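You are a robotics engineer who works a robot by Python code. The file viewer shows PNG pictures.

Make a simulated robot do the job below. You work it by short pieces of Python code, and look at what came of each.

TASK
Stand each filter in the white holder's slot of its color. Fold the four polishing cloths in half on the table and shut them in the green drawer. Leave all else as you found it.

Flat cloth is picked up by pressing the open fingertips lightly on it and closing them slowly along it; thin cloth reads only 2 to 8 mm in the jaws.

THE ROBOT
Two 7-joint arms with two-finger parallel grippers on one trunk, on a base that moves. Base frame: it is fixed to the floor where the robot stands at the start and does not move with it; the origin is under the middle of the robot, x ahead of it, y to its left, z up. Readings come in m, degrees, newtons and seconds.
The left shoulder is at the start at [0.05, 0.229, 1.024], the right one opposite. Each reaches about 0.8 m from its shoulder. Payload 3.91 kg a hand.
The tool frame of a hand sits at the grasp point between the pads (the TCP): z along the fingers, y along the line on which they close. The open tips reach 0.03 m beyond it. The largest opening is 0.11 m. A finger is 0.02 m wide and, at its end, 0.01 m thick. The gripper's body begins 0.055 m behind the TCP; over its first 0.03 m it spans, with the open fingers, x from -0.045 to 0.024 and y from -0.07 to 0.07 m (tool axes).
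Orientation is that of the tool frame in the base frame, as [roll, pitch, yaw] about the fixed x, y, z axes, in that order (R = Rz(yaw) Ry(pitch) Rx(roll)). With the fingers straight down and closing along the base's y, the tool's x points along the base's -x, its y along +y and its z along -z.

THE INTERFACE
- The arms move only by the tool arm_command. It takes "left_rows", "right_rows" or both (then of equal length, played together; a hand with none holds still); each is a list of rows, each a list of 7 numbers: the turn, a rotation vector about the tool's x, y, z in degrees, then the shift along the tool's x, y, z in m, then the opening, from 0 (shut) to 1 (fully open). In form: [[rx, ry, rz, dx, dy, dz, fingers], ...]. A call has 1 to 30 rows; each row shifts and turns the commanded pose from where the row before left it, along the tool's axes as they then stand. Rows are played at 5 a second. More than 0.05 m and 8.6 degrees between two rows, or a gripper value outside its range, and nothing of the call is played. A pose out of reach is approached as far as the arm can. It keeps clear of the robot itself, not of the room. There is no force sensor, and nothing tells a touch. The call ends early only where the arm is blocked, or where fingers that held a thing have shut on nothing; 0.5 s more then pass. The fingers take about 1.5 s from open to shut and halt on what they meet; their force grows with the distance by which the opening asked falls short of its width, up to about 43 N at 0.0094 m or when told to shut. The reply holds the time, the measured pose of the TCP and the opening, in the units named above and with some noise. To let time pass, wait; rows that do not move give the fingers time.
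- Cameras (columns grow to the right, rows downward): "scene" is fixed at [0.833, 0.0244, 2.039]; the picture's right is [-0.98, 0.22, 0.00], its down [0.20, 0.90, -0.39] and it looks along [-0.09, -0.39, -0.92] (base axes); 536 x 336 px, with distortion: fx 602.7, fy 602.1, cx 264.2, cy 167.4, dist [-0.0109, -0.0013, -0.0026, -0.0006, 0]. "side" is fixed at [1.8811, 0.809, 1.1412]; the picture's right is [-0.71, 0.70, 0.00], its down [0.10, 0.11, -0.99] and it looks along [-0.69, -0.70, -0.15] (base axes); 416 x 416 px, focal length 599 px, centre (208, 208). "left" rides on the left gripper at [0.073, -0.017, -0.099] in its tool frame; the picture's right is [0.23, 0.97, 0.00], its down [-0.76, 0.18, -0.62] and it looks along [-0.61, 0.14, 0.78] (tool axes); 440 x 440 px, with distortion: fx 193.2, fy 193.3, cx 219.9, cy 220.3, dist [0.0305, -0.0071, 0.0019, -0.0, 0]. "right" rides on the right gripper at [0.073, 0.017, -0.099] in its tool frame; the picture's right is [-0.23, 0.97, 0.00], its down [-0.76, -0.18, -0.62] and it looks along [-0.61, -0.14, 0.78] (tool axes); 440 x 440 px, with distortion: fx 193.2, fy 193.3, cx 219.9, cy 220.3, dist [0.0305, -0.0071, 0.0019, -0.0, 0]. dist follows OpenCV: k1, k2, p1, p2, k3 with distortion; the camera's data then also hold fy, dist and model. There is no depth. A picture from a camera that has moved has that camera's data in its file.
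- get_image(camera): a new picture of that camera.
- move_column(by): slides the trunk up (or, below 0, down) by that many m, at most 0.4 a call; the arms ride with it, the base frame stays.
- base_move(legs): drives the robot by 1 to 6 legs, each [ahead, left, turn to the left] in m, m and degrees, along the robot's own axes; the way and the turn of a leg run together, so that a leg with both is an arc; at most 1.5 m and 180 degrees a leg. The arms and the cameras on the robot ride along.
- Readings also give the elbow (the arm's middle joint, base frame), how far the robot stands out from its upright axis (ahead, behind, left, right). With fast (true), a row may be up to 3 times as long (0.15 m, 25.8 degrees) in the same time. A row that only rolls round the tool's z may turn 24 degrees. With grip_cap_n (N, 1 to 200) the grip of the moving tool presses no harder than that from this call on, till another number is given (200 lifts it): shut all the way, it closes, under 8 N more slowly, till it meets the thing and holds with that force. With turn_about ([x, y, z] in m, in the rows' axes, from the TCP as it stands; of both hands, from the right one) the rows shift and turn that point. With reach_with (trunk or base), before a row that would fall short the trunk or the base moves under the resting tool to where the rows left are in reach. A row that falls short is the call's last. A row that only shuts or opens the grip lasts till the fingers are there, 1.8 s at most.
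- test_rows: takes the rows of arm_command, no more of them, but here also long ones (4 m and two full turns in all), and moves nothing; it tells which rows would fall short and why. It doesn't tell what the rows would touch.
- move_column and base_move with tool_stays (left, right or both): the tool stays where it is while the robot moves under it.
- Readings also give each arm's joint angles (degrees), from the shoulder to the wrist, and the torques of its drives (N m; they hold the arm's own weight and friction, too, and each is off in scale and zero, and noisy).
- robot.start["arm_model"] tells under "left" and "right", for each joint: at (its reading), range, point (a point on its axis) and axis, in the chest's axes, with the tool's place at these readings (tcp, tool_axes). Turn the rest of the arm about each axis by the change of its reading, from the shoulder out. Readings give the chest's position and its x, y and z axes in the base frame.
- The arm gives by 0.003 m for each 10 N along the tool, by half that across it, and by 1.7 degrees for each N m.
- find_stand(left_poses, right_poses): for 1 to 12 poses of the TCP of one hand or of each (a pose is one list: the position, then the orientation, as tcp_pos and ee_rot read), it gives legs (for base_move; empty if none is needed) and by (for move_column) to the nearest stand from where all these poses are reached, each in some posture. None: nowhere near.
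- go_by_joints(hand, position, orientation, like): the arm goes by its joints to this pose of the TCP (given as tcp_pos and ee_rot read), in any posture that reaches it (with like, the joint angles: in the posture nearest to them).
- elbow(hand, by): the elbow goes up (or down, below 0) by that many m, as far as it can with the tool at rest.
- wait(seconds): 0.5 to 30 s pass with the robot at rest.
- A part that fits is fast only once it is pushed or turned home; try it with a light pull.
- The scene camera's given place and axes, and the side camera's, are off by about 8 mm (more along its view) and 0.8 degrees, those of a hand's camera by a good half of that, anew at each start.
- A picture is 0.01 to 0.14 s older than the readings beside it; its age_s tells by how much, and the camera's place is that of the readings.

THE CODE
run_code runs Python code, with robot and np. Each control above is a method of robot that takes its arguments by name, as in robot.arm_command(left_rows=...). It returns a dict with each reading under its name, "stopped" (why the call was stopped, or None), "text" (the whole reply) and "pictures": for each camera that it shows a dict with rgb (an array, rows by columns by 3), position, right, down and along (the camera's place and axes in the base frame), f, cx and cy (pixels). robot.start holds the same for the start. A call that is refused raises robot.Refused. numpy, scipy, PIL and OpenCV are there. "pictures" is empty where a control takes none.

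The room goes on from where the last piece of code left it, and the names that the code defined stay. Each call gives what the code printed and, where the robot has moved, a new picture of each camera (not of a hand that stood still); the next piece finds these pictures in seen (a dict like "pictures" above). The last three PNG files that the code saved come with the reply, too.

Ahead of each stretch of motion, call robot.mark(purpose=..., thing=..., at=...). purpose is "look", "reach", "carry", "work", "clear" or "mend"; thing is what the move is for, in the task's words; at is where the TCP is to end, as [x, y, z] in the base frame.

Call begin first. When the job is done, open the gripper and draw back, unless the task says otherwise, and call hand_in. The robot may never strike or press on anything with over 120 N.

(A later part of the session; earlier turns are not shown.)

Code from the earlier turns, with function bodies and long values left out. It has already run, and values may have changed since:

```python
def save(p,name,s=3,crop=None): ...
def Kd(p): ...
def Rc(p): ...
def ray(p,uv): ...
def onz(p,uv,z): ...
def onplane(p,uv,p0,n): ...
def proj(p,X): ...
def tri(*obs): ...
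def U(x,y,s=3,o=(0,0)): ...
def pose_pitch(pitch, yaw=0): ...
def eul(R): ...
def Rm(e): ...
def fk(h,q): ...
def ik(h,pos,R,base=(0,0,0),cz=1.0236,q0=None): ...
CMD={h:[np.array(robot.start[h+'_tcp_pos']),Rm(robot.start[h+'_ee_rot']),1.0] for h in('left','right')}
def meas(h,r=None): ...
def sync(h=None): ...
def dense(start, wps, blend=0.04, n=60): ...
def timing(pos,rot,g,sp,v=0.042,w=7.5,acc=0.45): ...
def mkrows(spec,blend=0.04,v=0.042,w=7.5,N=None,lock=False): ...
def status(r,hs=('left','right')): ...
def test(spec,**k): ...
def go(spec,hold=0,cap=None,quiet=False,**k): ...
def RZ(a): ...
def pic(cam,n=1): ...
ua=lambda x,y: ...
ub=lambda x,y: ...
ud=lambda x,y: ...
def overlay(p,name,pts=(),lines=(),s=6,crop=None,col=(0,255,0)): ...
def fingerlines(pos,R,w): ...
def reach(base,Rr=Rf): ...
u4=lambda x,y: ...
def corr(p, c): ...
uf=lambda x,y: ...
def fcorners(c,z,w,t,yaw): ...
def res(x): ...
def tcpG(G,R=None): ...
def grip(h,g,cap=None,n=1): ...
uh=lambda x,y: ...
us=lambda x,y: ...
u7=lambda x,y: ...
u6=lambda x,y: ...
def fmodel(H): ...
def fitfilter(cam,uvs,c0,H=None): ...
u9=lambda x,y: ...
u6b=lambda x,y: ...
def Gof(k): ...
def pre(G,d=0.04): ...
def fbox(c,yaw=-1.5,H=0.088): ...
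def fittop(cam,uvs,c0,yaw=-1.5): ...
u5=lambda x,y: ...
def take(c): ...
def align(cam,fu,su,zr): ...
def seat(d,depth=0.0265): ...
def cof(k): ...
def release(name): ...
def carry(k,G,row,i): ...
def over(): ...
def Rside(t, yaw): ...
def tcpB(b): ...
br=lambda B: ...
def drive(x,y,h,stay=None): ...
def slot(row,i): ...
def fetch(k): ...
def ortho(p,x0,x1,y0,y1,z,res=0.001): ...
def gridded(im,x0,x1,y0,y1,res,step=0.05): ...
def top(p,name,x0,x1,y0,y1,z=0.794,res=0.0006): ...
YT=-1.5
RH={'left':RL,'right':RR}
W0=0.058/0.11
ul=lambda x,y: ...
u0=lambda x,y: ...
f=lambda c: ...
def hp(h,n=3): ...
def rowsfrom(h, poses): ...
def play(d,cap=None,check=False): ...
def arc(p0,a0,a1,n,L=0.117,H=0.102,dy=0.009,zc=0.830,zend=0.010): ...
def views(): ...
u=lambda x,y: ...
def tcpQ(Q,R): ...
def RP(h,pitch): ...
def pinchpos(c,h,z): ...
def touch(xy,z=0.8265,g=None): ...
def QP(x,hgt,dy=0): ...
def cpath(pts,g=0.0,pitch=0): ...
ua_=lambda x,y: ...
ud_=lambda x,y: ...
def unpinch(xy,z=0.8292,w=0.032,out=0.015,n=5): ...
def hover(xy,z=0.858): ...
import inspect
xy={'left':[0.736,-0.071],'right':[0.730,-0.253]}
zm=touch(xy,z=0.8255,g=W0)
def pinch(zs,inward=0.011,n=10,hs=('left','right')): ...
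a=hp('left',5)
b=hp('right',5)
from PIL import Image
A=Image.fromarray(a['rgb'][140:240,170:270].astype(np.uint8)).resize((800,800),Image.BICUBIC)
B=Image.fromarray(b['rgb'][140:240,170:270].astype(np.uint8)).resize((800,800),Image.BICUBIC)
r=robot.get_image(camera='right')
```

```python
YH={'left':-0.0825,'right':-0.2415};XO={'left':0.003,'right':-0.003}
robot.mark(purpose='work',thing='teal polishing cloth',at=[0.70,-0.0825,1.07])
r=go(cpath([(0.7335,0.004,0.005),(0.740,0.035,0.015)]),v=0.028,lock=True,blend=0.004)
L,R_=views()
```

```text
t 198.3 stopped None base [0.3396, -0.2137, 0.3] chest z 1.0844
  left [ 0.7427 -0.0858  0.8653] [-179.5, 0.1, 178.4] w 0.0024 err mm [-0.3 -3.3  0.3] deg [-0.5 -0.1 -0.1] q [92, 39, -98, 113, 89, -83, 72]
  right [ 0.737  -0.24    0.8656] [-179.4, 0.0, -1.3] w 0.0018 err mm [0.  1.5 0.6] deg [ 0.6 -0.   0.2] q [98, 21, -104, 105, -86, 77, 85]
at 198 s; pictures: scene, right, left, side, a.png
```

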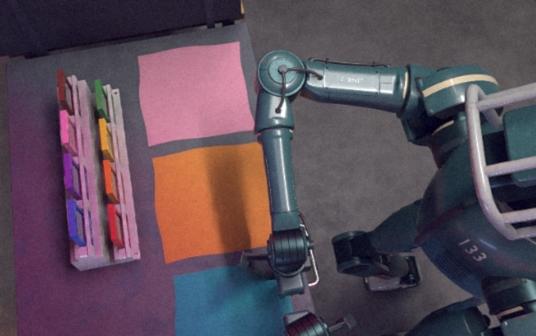

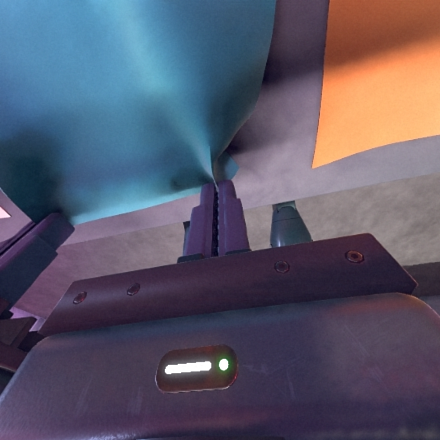

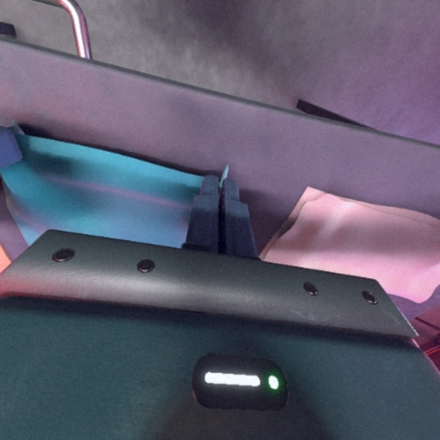

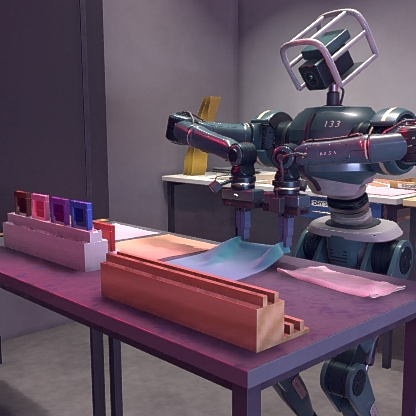

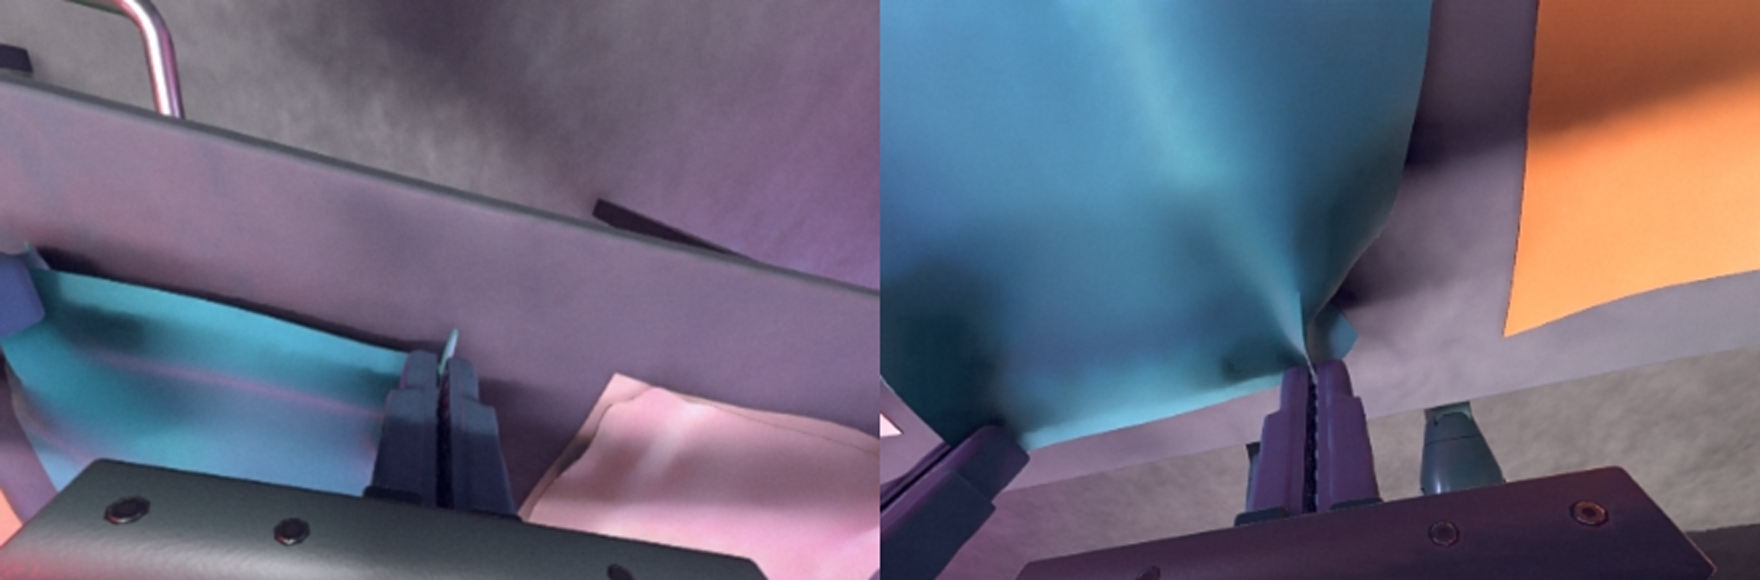

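```python
YH={'left':-0.0858,'right':-0.2398}
sp=cpath([(0.76,0.14),(0.70,0.245),(0.69,0.208,0.02),(0.748,0.165,0.022),(0.823,0.085,0.022)])
t=test(sp,v=0.028,lock=True);print(t['text'][:200])
if 'every row is in reach' in t['text']:
    r=go(sp,v=0.028,lock=True)
    L,R_=views()
    top(L,'b.png',0.66,0.92,-0.32,0.0,z=0.7995,res=0.0004)
```

```text
20 rows: every row is in reach
every row is in reach
t 202.7 stopped None base [0.3396, -0.2137, 0.3] chest z 1.083
  left [ 0.8254 -0.0868  0.9144] [179.9, 0.0, 178.3] w 0.0024 err mm [-0.6 -1.  -0.6] deg [ 0.1 -0.  -0.2] q [95, 32, -93, 93, 94, -89, 59]
  right [ 0.8199 -0.2398  0.915 ] [179.8, 0.2, -1.4] w 0.0018 err mm [-0.1  0.   0. ] deg [-0.2  0.2  0.1] q [100, 16, -100, 85, -80, 84, 69]
at 203 s; pictures: scene, right, left, side, a.png, b.png
```

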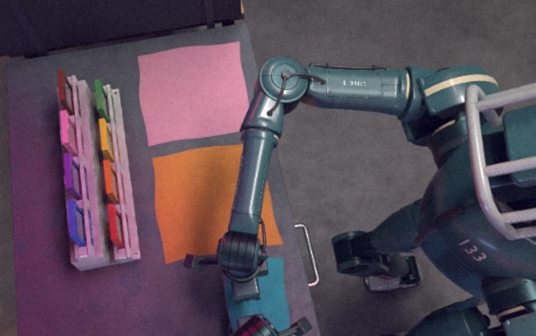

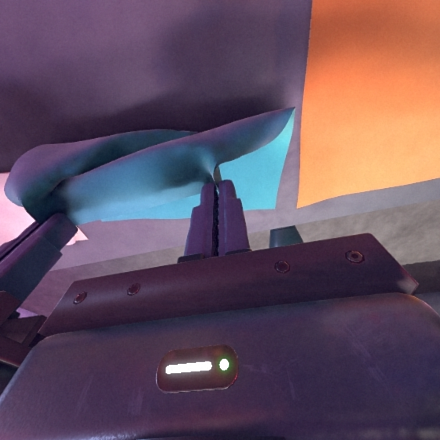

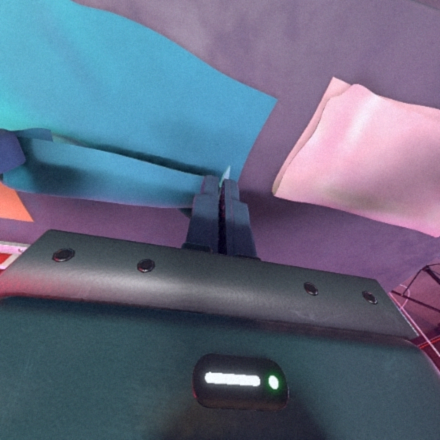

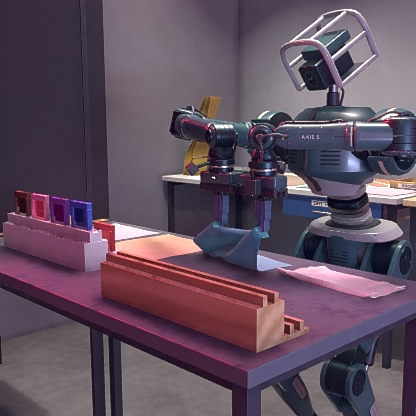

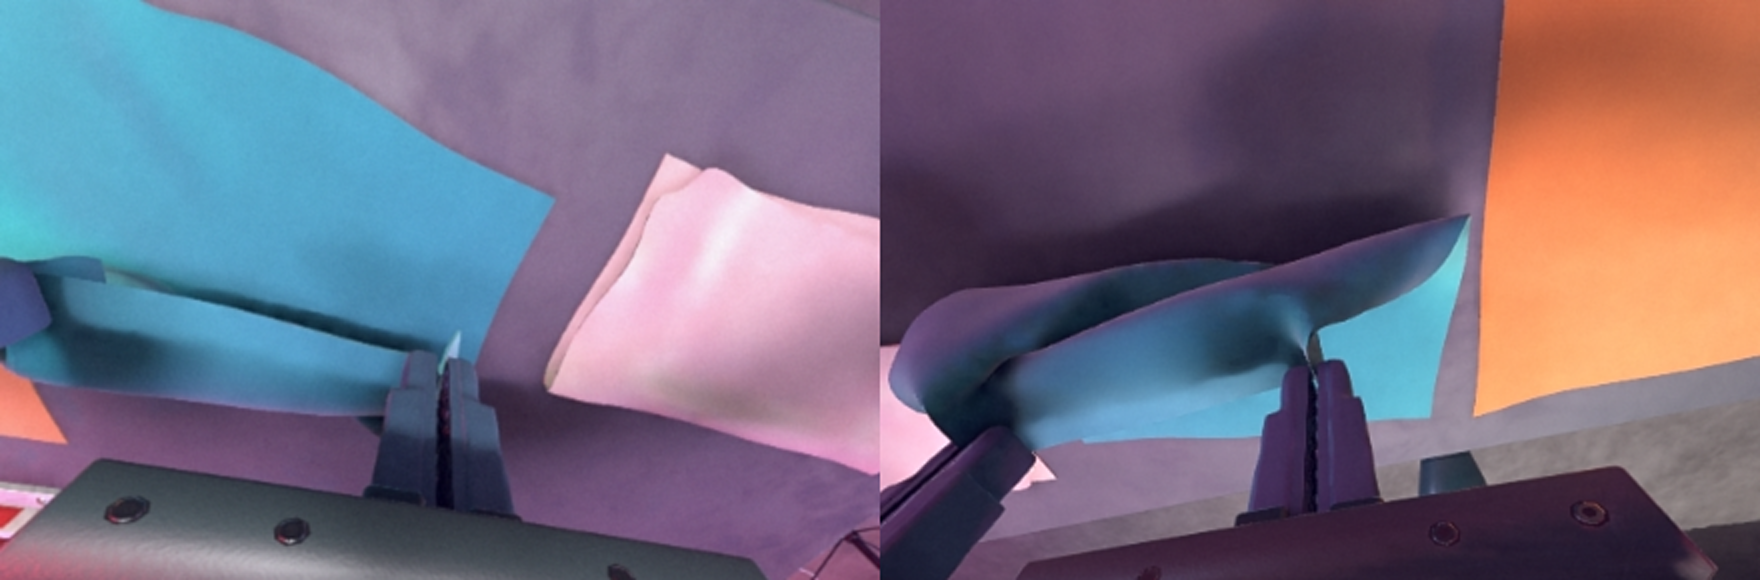

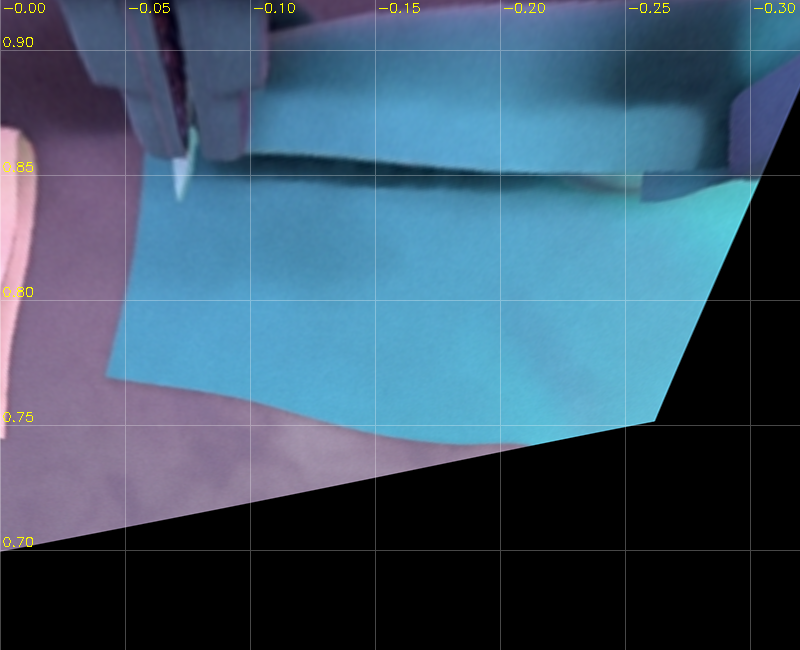

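```python
top(R_,'b.png',0.66,0.92,-0.36,-0.04,z=0.7995,res=0.0004)
S=pic('scene',3);top(S,'c.png',0.66,0.92,-0.36,-0.04,z=0.7995,res=0.0004)
sd=pic('side',3);save(sd,'a.png',6,(170,170,330,300))
```

```text
at 203 s; pictures: b.png, c.png, a.png
```

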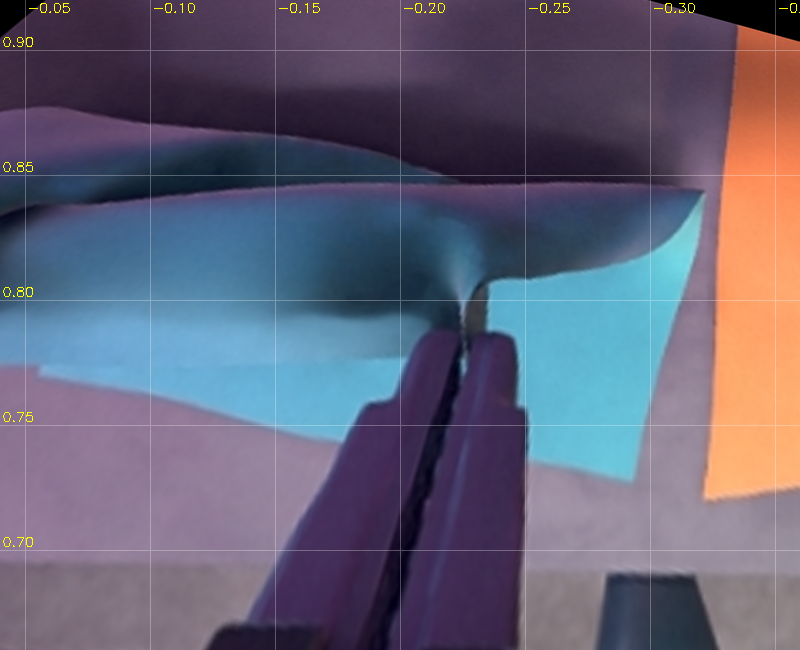

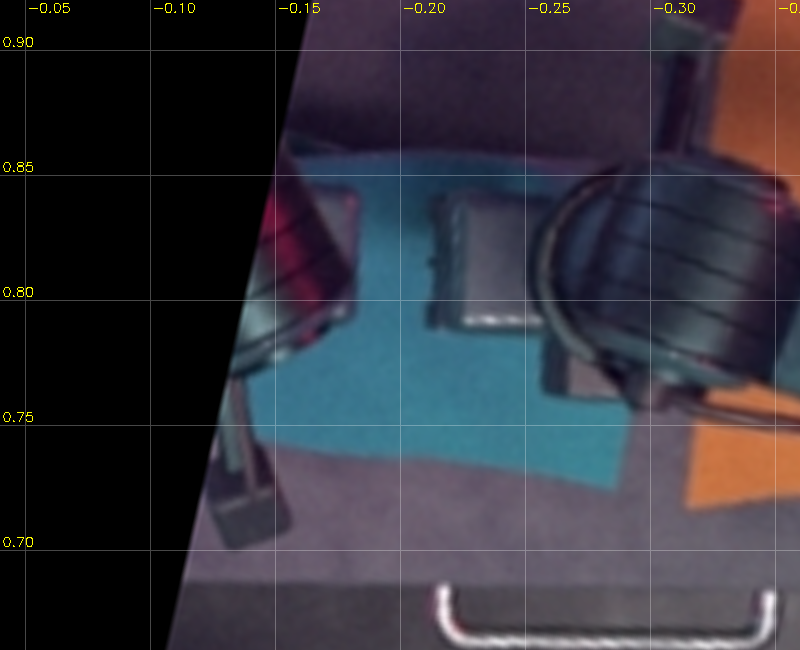

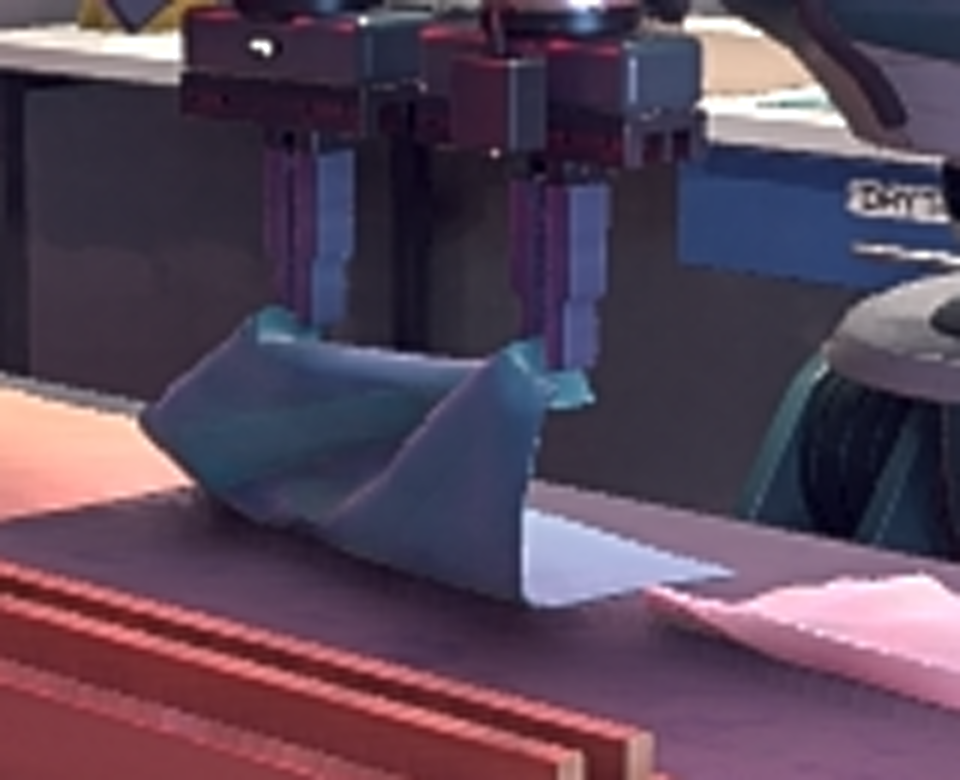

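```python
def pair(cx,cy,hh,yaw,s):
    return {h:(np.array([cx,cy,0.830+hh])+RZ(yaw)@np.array([0,sg*s/2,0]),RZ(yaw-YT)@RH[h]) for h,sg in(('left',1),('right',-1))}
def ppath(pts,s,g=0.0):
    out={'left':[],'right':[]}
    for q in pts:
        P=pair(*q[:4],s)
        for h in out: out[h].append((P[h][0],P[h][1],g)+((q[4],) if len(q)>4 else ()))
    return out
SP=0.1541
robot.mark(purpose='work',thing='teal polishing cloth',at=[0.775,-0.093,0.838])
sp=ppath([(0.821,-0.170,0.05,-6),(0.788,-0.172,0.018,-9),(0.763,-0.169,0.008,-9)],SP)
t=test(sp,v=0.016,lock=True);print(t['text'][:200])
if 'every row is in reach' in t['text']:
    r=go(sp,v=0.016,lock=True)
    L,R_=views()
    top(L,'b.png',0.68,0.88,-0.22,0.02,z=0.7995,res=0.0003);top(R_,'c.png',0.68,0.88,-0.36,-0.12,z=0.7995,res=0.0003)
```

```text
9 rows: every row is in reach
every row is in reach
t 205.0 stopped None base [0.3397, -0.2137, 0.3] chest z 1.0825
  left [ 0.7746 -0.094   0.8374] [-179.8, 0.1, 170.9] w 0.0024 err mm [-0.5 -1.1 -0.6] deg [-0.2 -0.1 -0.1] q [88, 35, -98, 104, 86, -81, 61]
  right [ 0.7527 -0.2449  0.8403] [-179.5, -0.5, -9.1] w 0.0018 err mm [1.8 0.2 2.3] deg [ 0.4 -0.6 -0.1] q [95, 20, -105, 102, -89, 76, 90]
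at 205 s; pictures: scene, right, left, side, a.png, b.png, c.png
```

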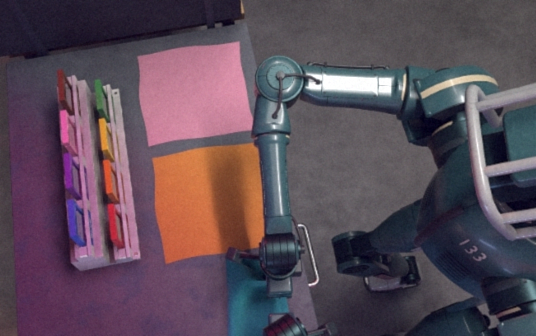

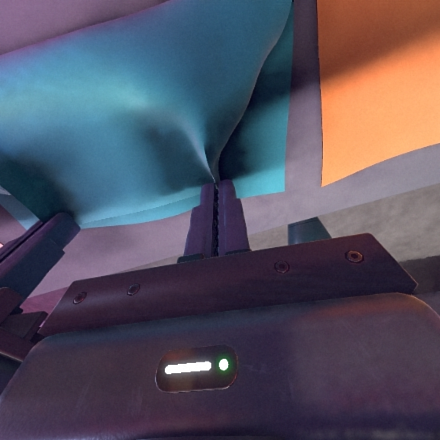

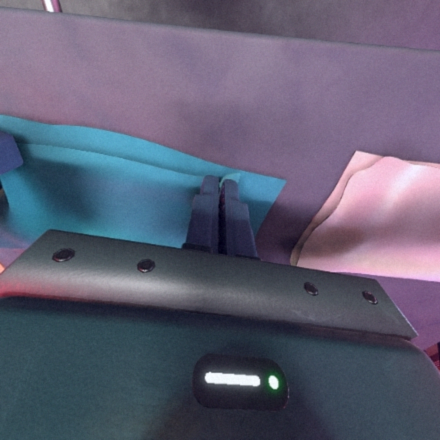

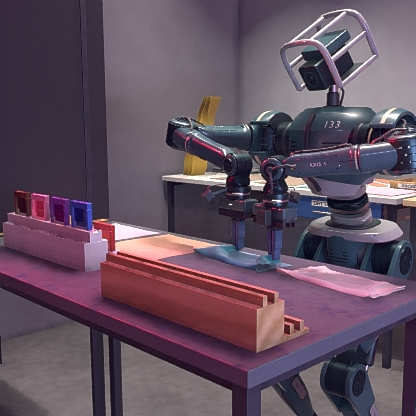

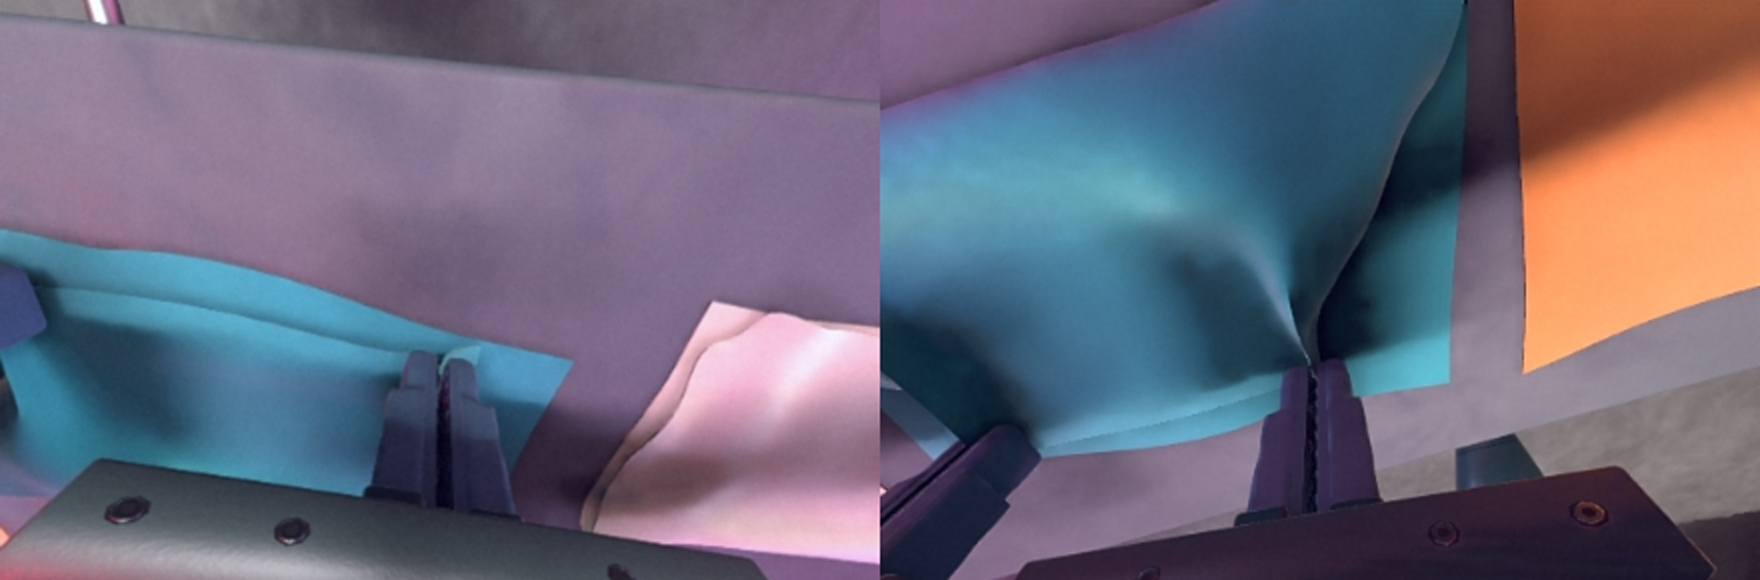

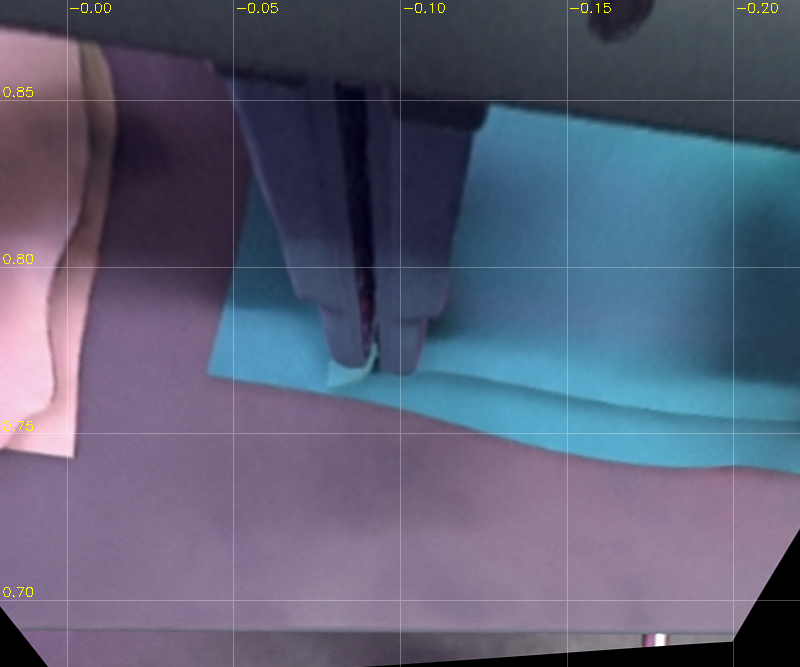

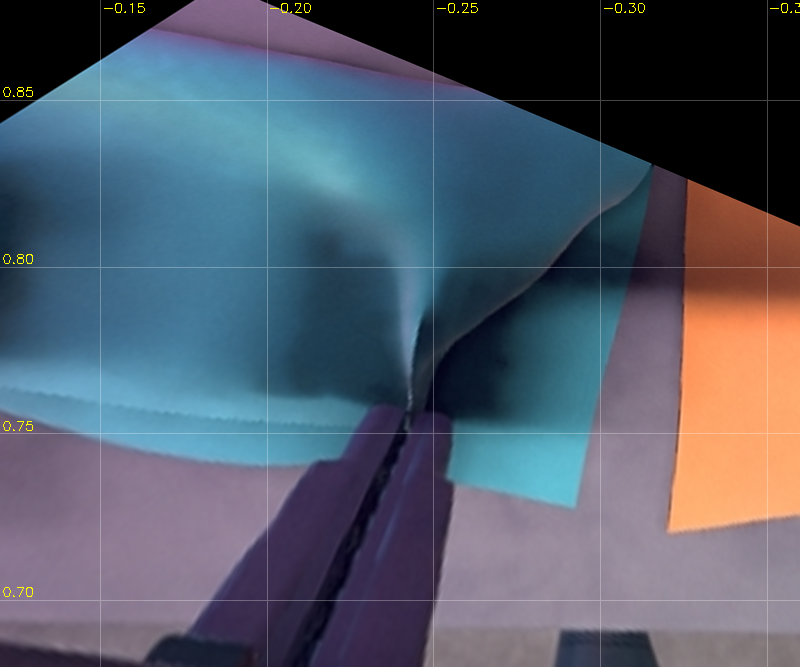

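```python
def zoom(crop=(160,130,280,250),g=0.7):
    a=hp('left',5);b=hp('right',5)
    A=Image.fromarray(a['rgb'].astype(np.uint8)).crop(crop).resize((800,800),Image.BICUBIC)
    B=Image.fromarray(b['rgb'].astype(np.uint8)).crop(crop).resize((800,800),Image.BICUBIC)
    Image.fromarray((255*(np.hstack([np.array(A),np.array(B)])/255.)**g).astype(np.uint8)).save('a.png')
zoom(g=0.55)
sd=pic('side',5);save(sd,'b.png',8,(185,220,305,290))
save(L,'c.png',6,(0,90,150,240))
```

```text
at 205 s; pictures: a.png, b.png, c.png
```

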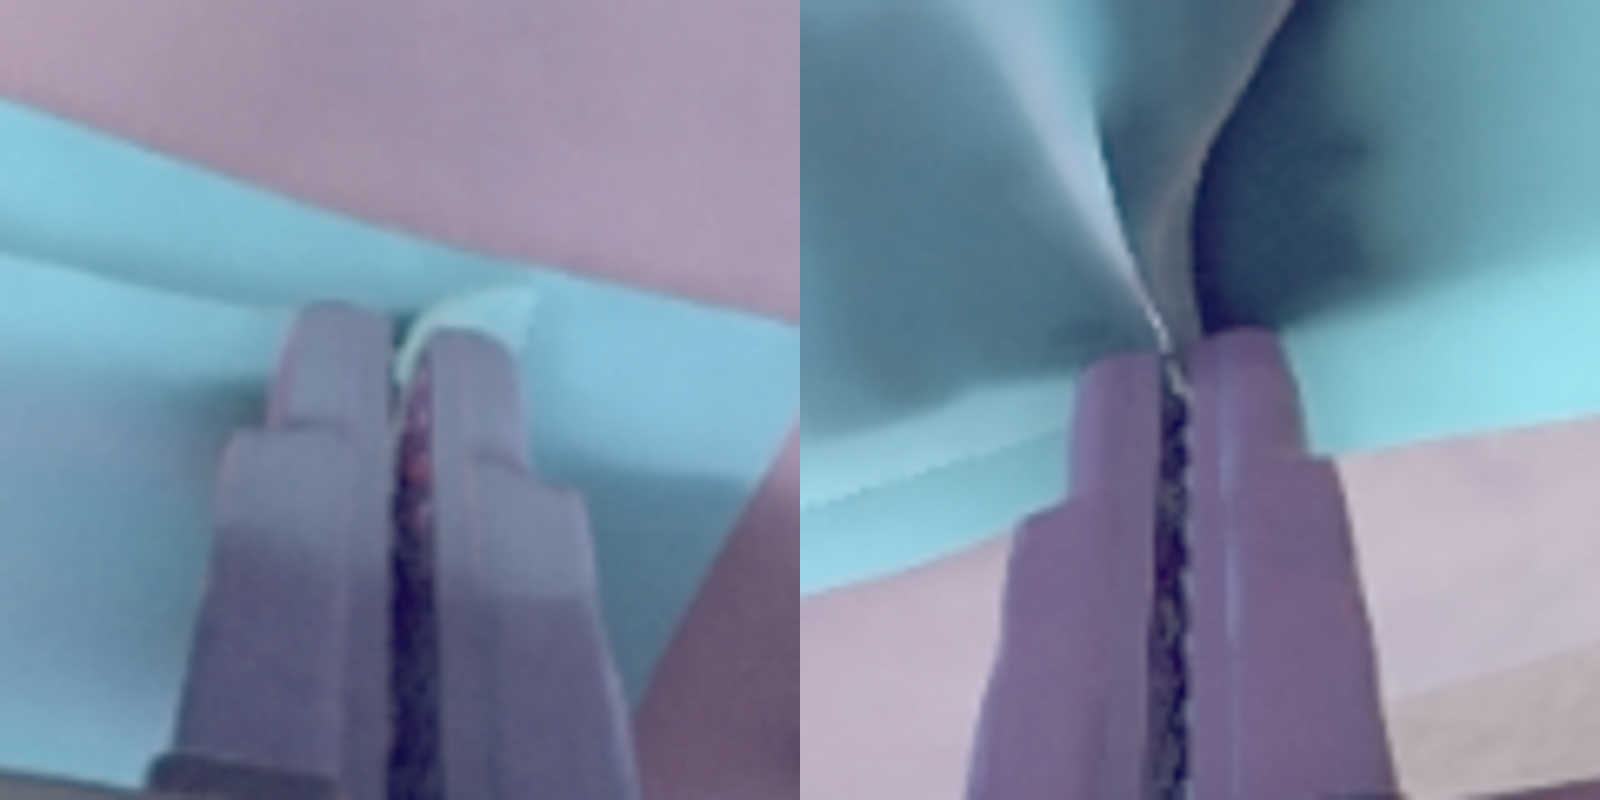

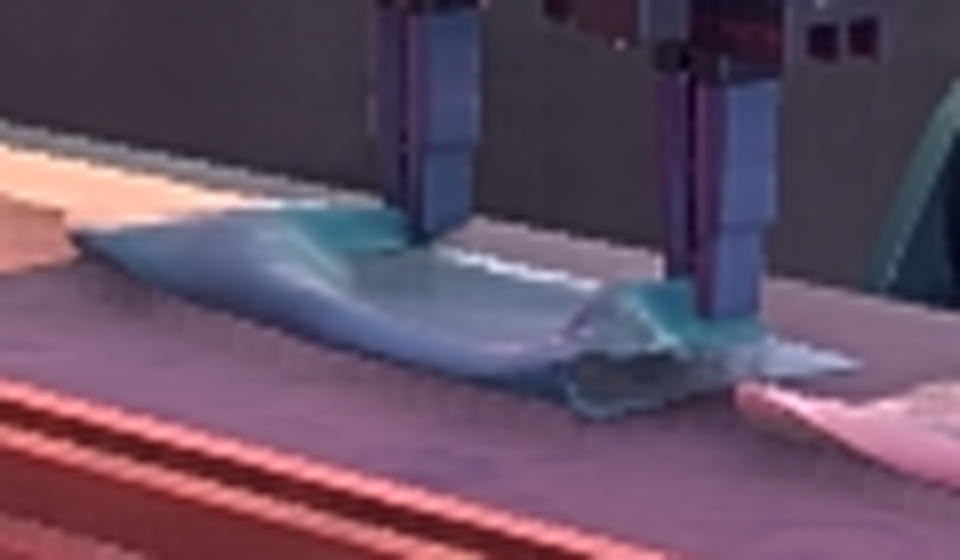

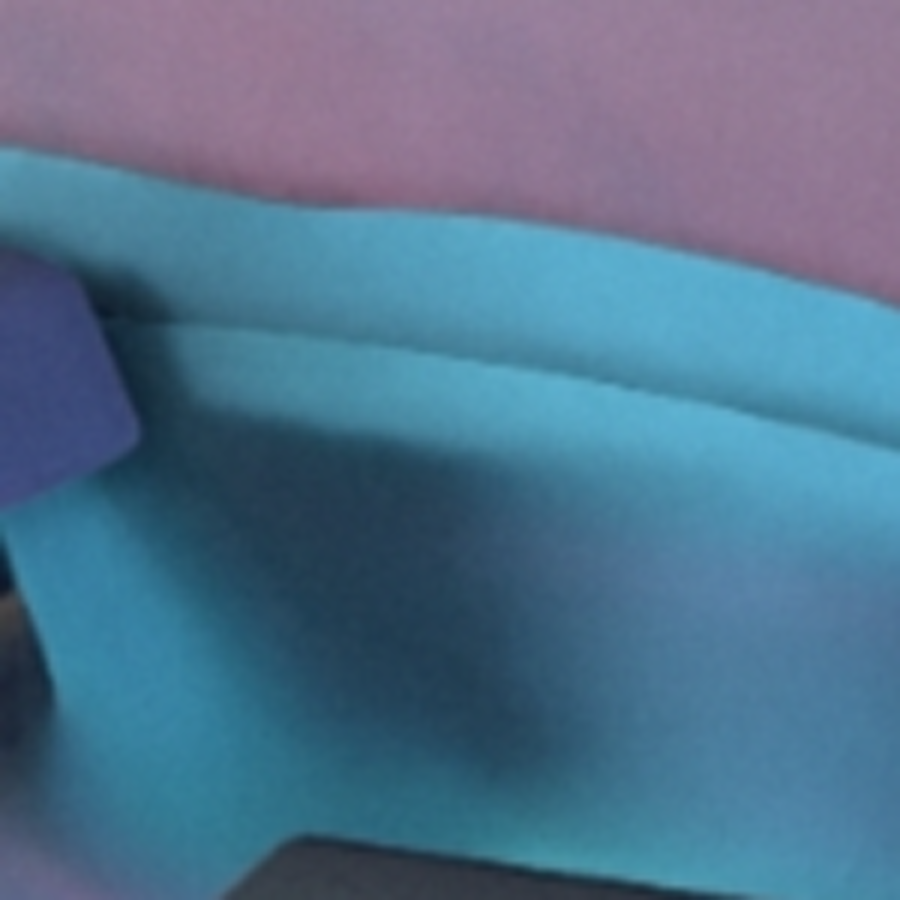

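```python
sp=ppath([(0.758,-0.165,0.009,-10,0.005),(0.755,-0.161,0.005,-10.5,0.005)],0.153)
r=go(sp,v=0.006,lock=True,blend=0.002)
zoom(g=0.55)
top(hp('left'),'b.png',0.68,0.88,-0.22,0.02,z=0.7995,res=0.0003);top(hp('right'),'c.png',0.68,0.88,-0.36,-0.12,z=0.7995,res=0.0003)
```

```text
t 206.6 stopped None base [0.3397, -0.2137, 0.3] chest z 1.0824
  left [ 0.7685 -0.087   0.8344] [-179.7, 0.1, 169.5] w 0.0024 err mm [-0.4 -1.2 -0.6] deg [-0.3 -0.  -0. ] q [88, 36, -98, 106, 86, -81, 60]
  right [ 0.7432 -0.2372  0.8389] [180.0, -0.5, -10.5] w 0.0018 err mm [ 2.1 -1.   3.9] deg [-0.1 -0.5 -0. ] q [95, 19, -105, 103, -89, 76, 94]
at 207 s; pictures: scene, right, left, side, a.png, b.png, c.png
```

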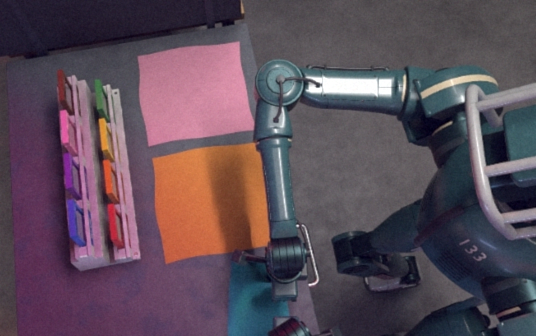

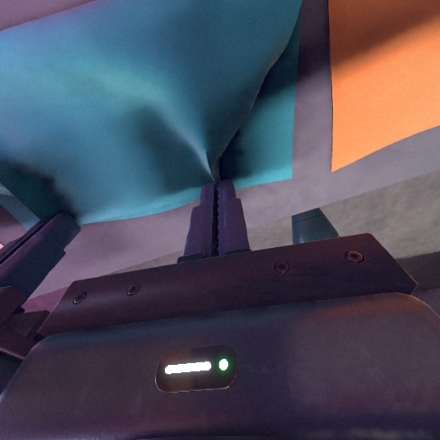

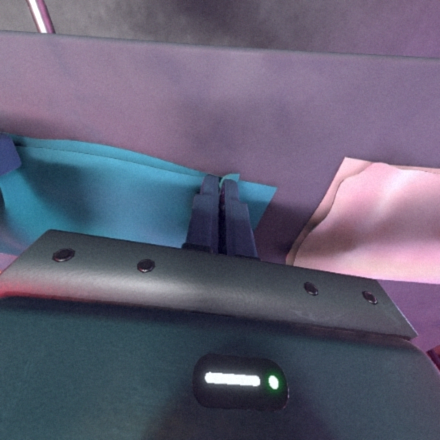

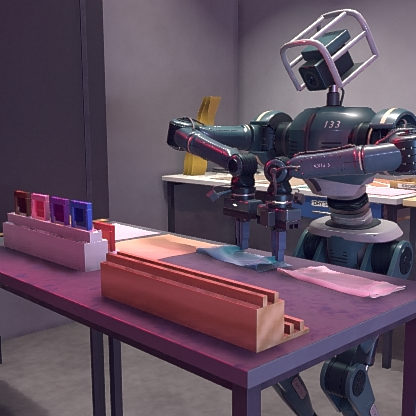

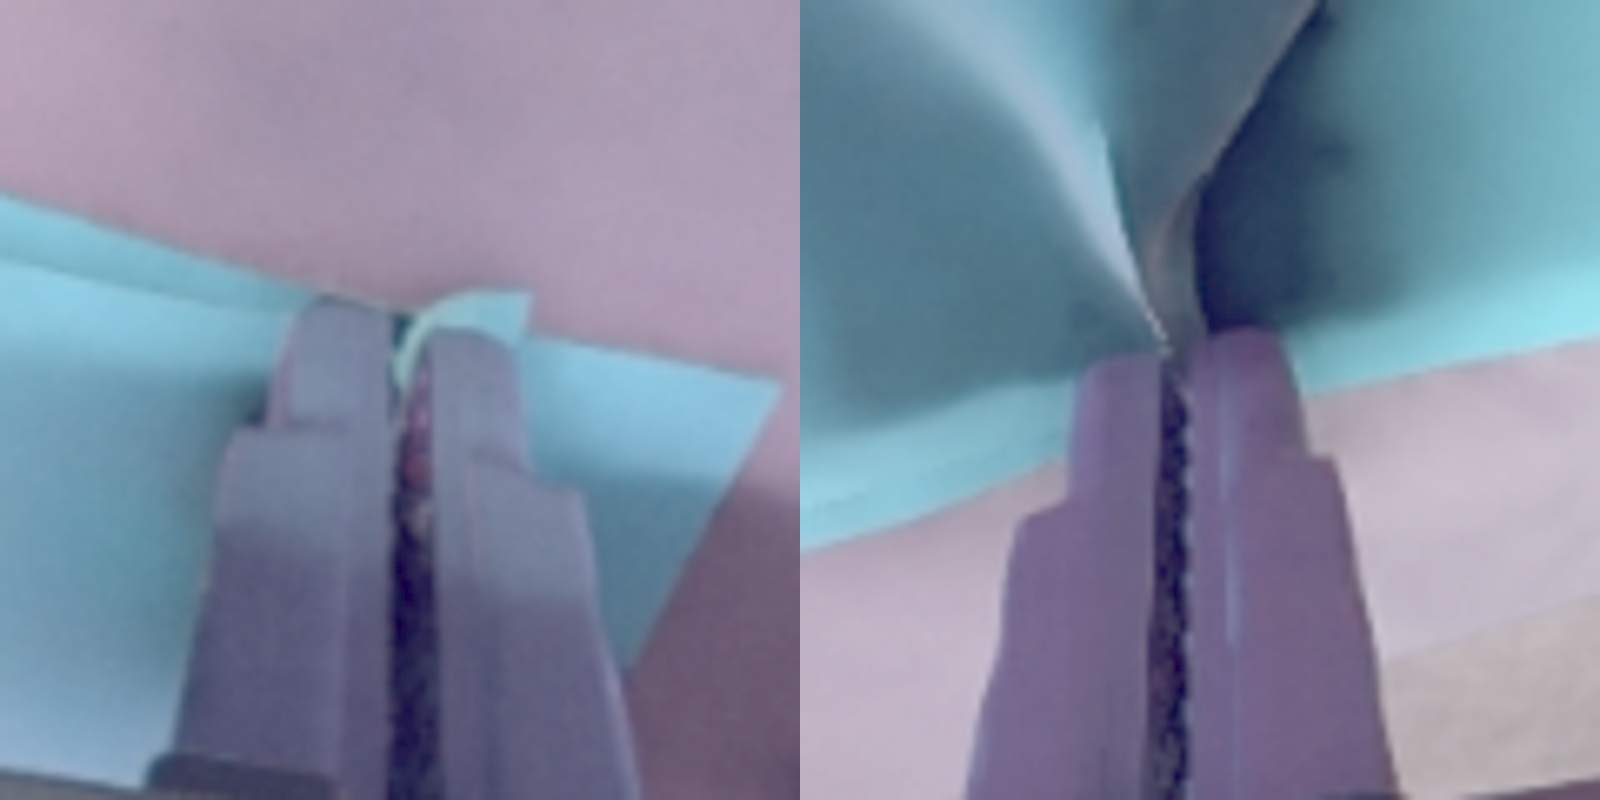

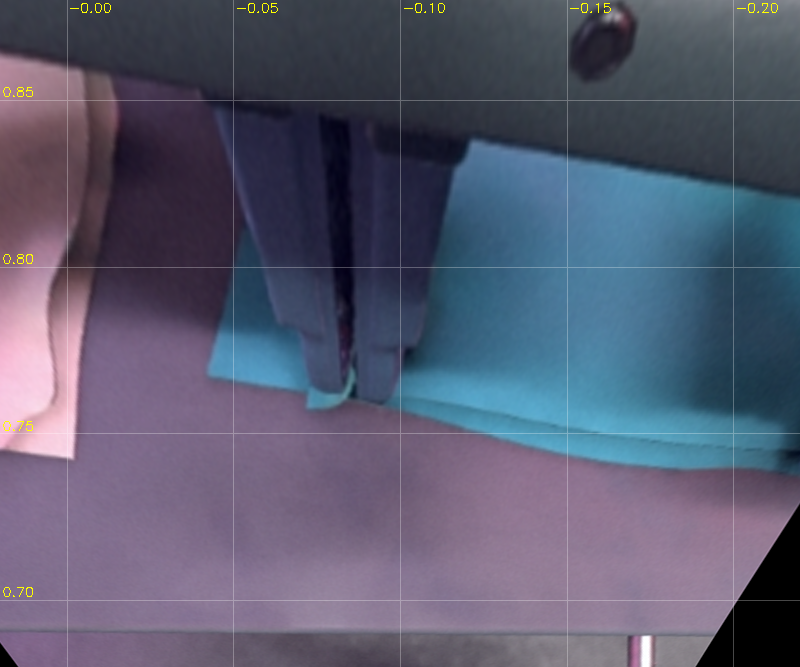

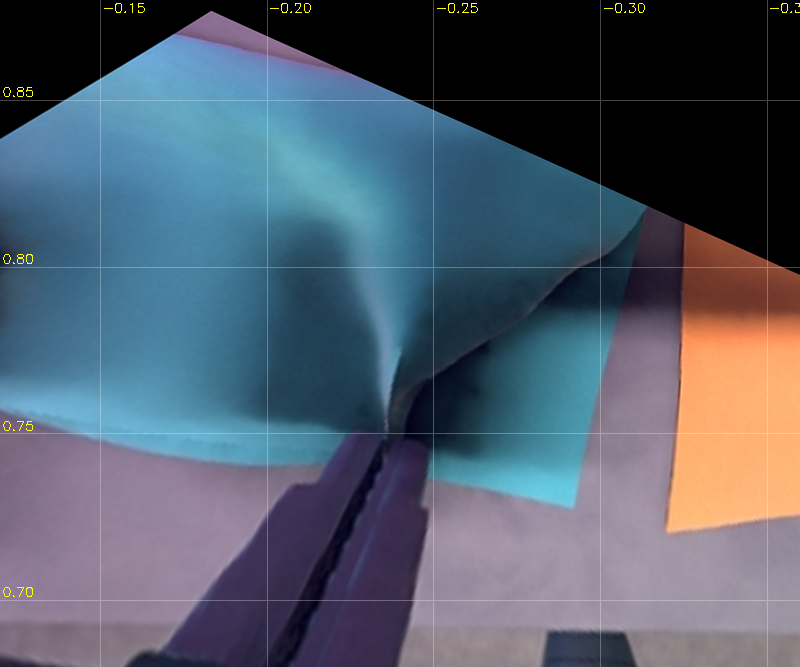

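```python
def rel_rows(h,z=0.8292,w=0.032,out=0.015,n=5,dxy=(0,0)):
    p,R,g=CMD[h];sg=1 if h=='left' else -1
    u=R[:,1]*np.sign(R[1,1])*sg
    q=p+np.r_[dxy,0];q[2]=z
    ps=[((p+q)/2,R,0.0),(q,R,0.0)]
    ps+=[(q+u*out*max(0,i-1)/n,R,min(1,i/n)*w/0.11) for i in range(1,n+2)]
    e=ps[-1];ps+=[(e[0]+[0,0,dz],R,e[2]) for dz in(0.004,0.016,0.036,0.05)]
    return ps
robot.mark(purpose='work',thing='teal polishing cloth',at=[0.742,-0.236,0.856])
pl=rel_rows('left')
p,R,g=CMD['right']
pr=[(p+[0,0,0.021*min(1,max(0,(i-3))/6)],R,0.0) for i in range(len(pl))]
r=play({'left':pl,'right':pr},check=True)
zoom(g=0.55)
top(hp('left'),'b.png',0.68,0.88,-0.27,0.0,z=0.7995,res=0.0003);top(hp('right'),'c.png',0.68,0.88,-0.36,-0.12,z=0.7995,res=0.0003)
```

```text
t 209.6 stopped None base [0.3396, -0.2137, 0.3] chest z 1.087
  left [ 0.7718 -0.0719  0.8791] [180.0, 0.1, 169.6] w 0.0318 err mm [ 0.1 -0.9 -0.1] deg [-0.  -0.1  0.1] q [92, 39, -96, 107, 90, -85, 58]
  right [ 0.7409 -0.2367  0.8552] [179.8, 0.1, -10.4] w 0.0018 err mm [-0.2 -0.5 -0.8] deg [-0.2  0.1  0.1] q [96, 19, -104, 104, -87, 77, 94]
at 210 s; pictures: scene, right, left, side, a.png, b.png, c.png
```

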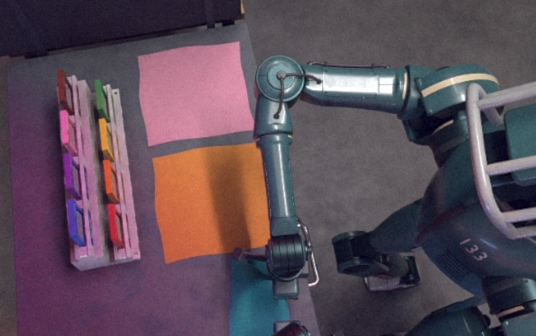

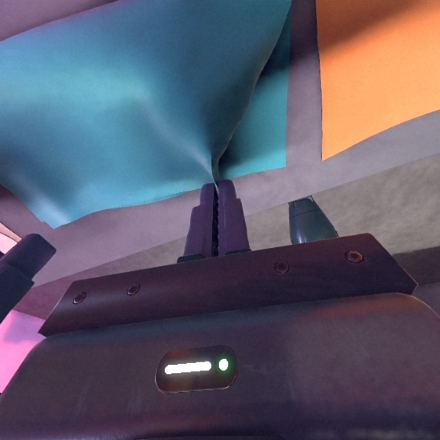

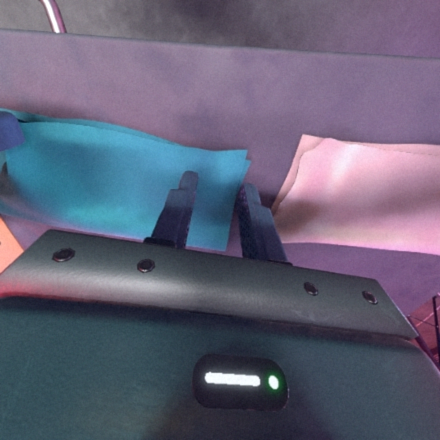

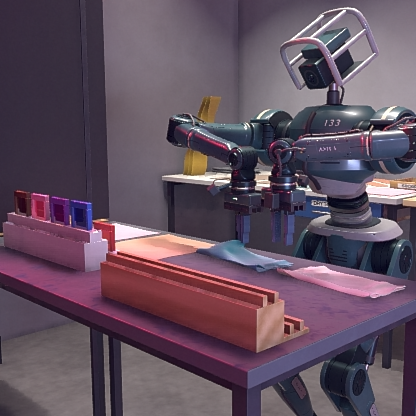

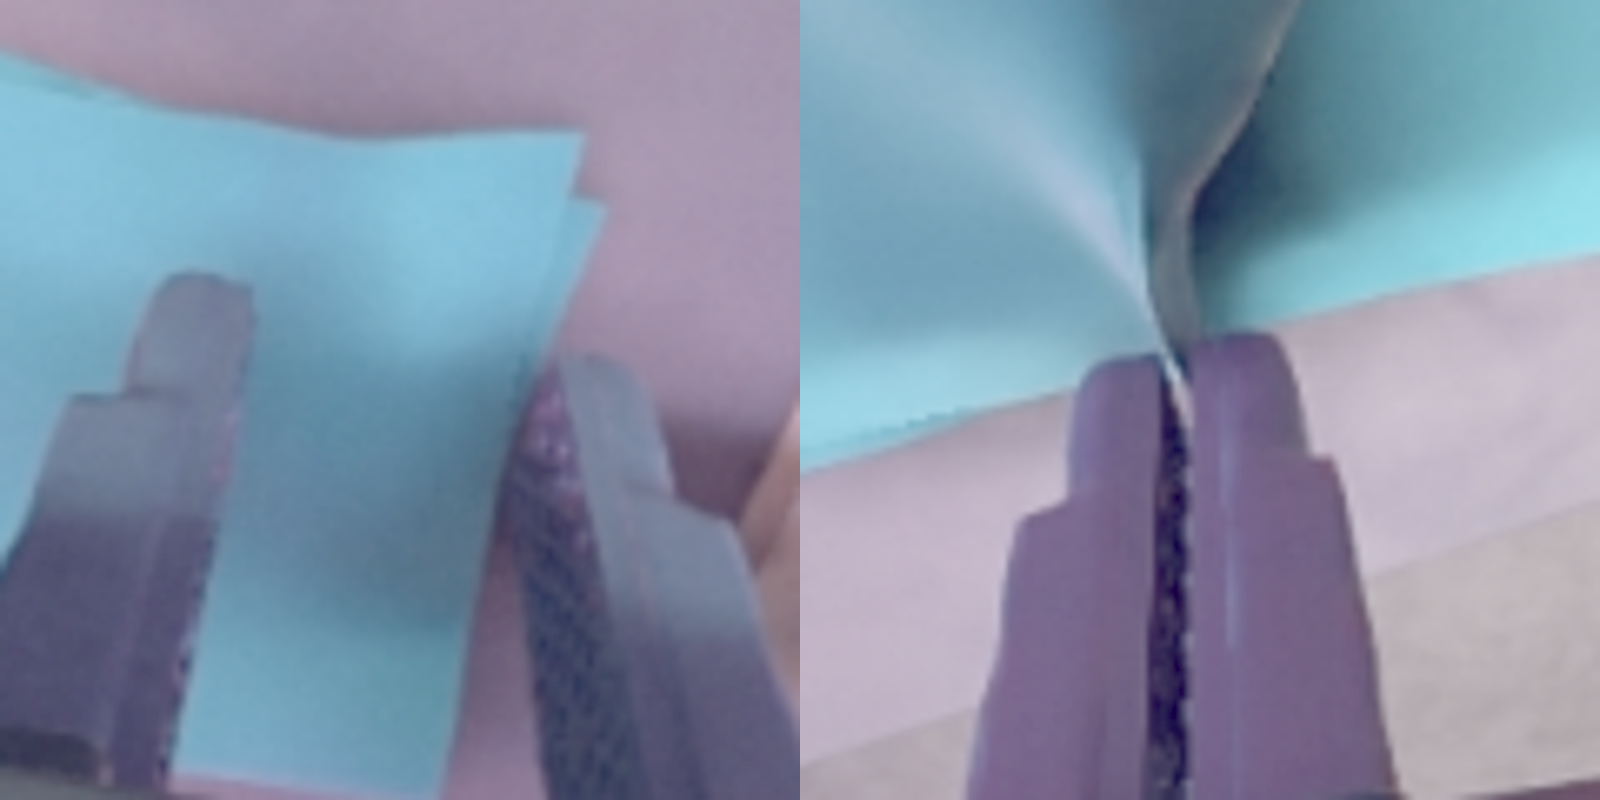

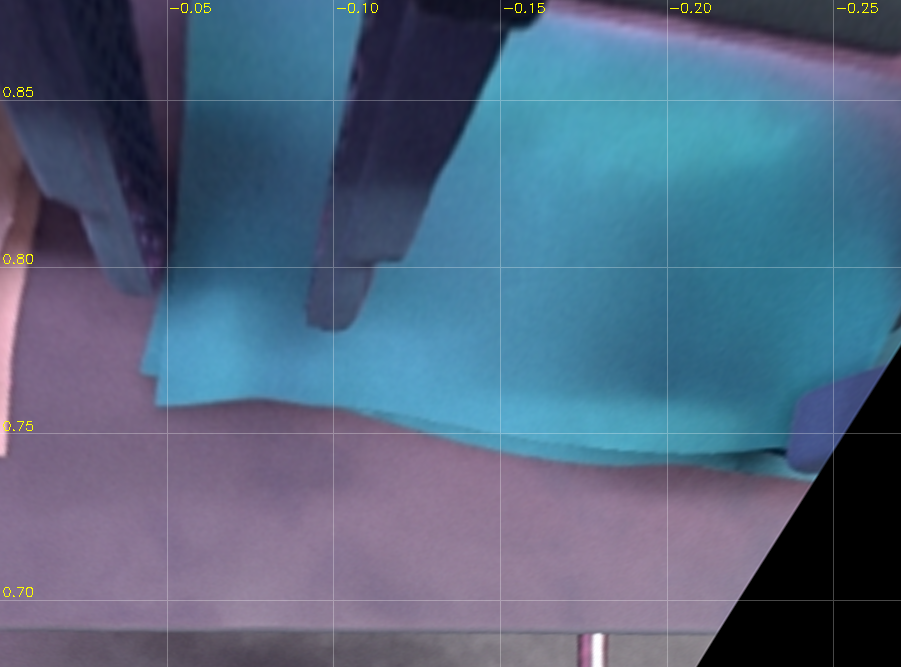

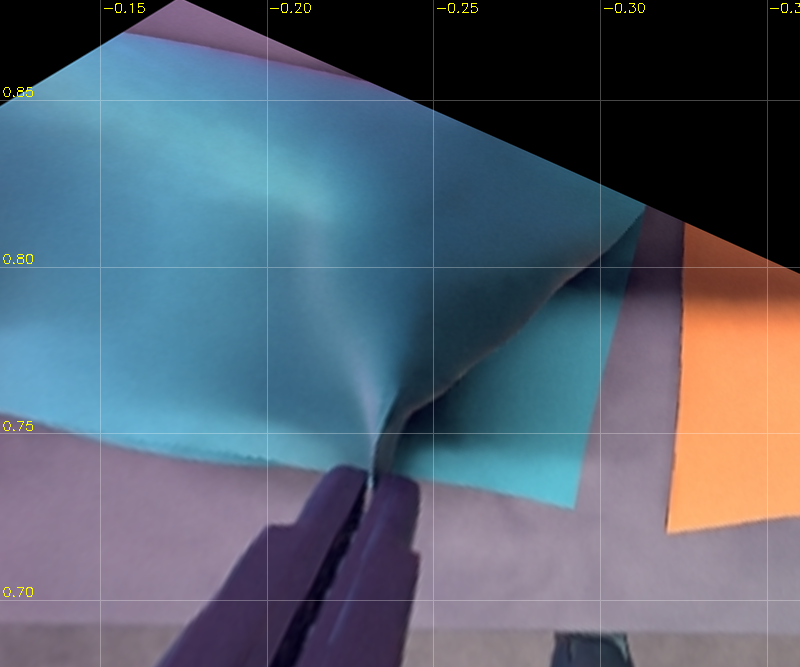

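```python
a=hp('left',8)
A=Image.fromarray(a['rgb'].astype(np.uint8)).crop((0,90,80,200)).resize((640,880),Image.BICUBIC)
Image.fromarray((255*(np.array(A)/255.)**0.55).astype(np.uint8)).save('a.png')
sd=pic('side',8);save(sd,'b.png',10,(190,220,290,285))
S=pic('scene',5);save(S,'c.png',7,(215,235,330,336))
```

```text
at 210 s; pictures: a.png, b.png, c.png
```

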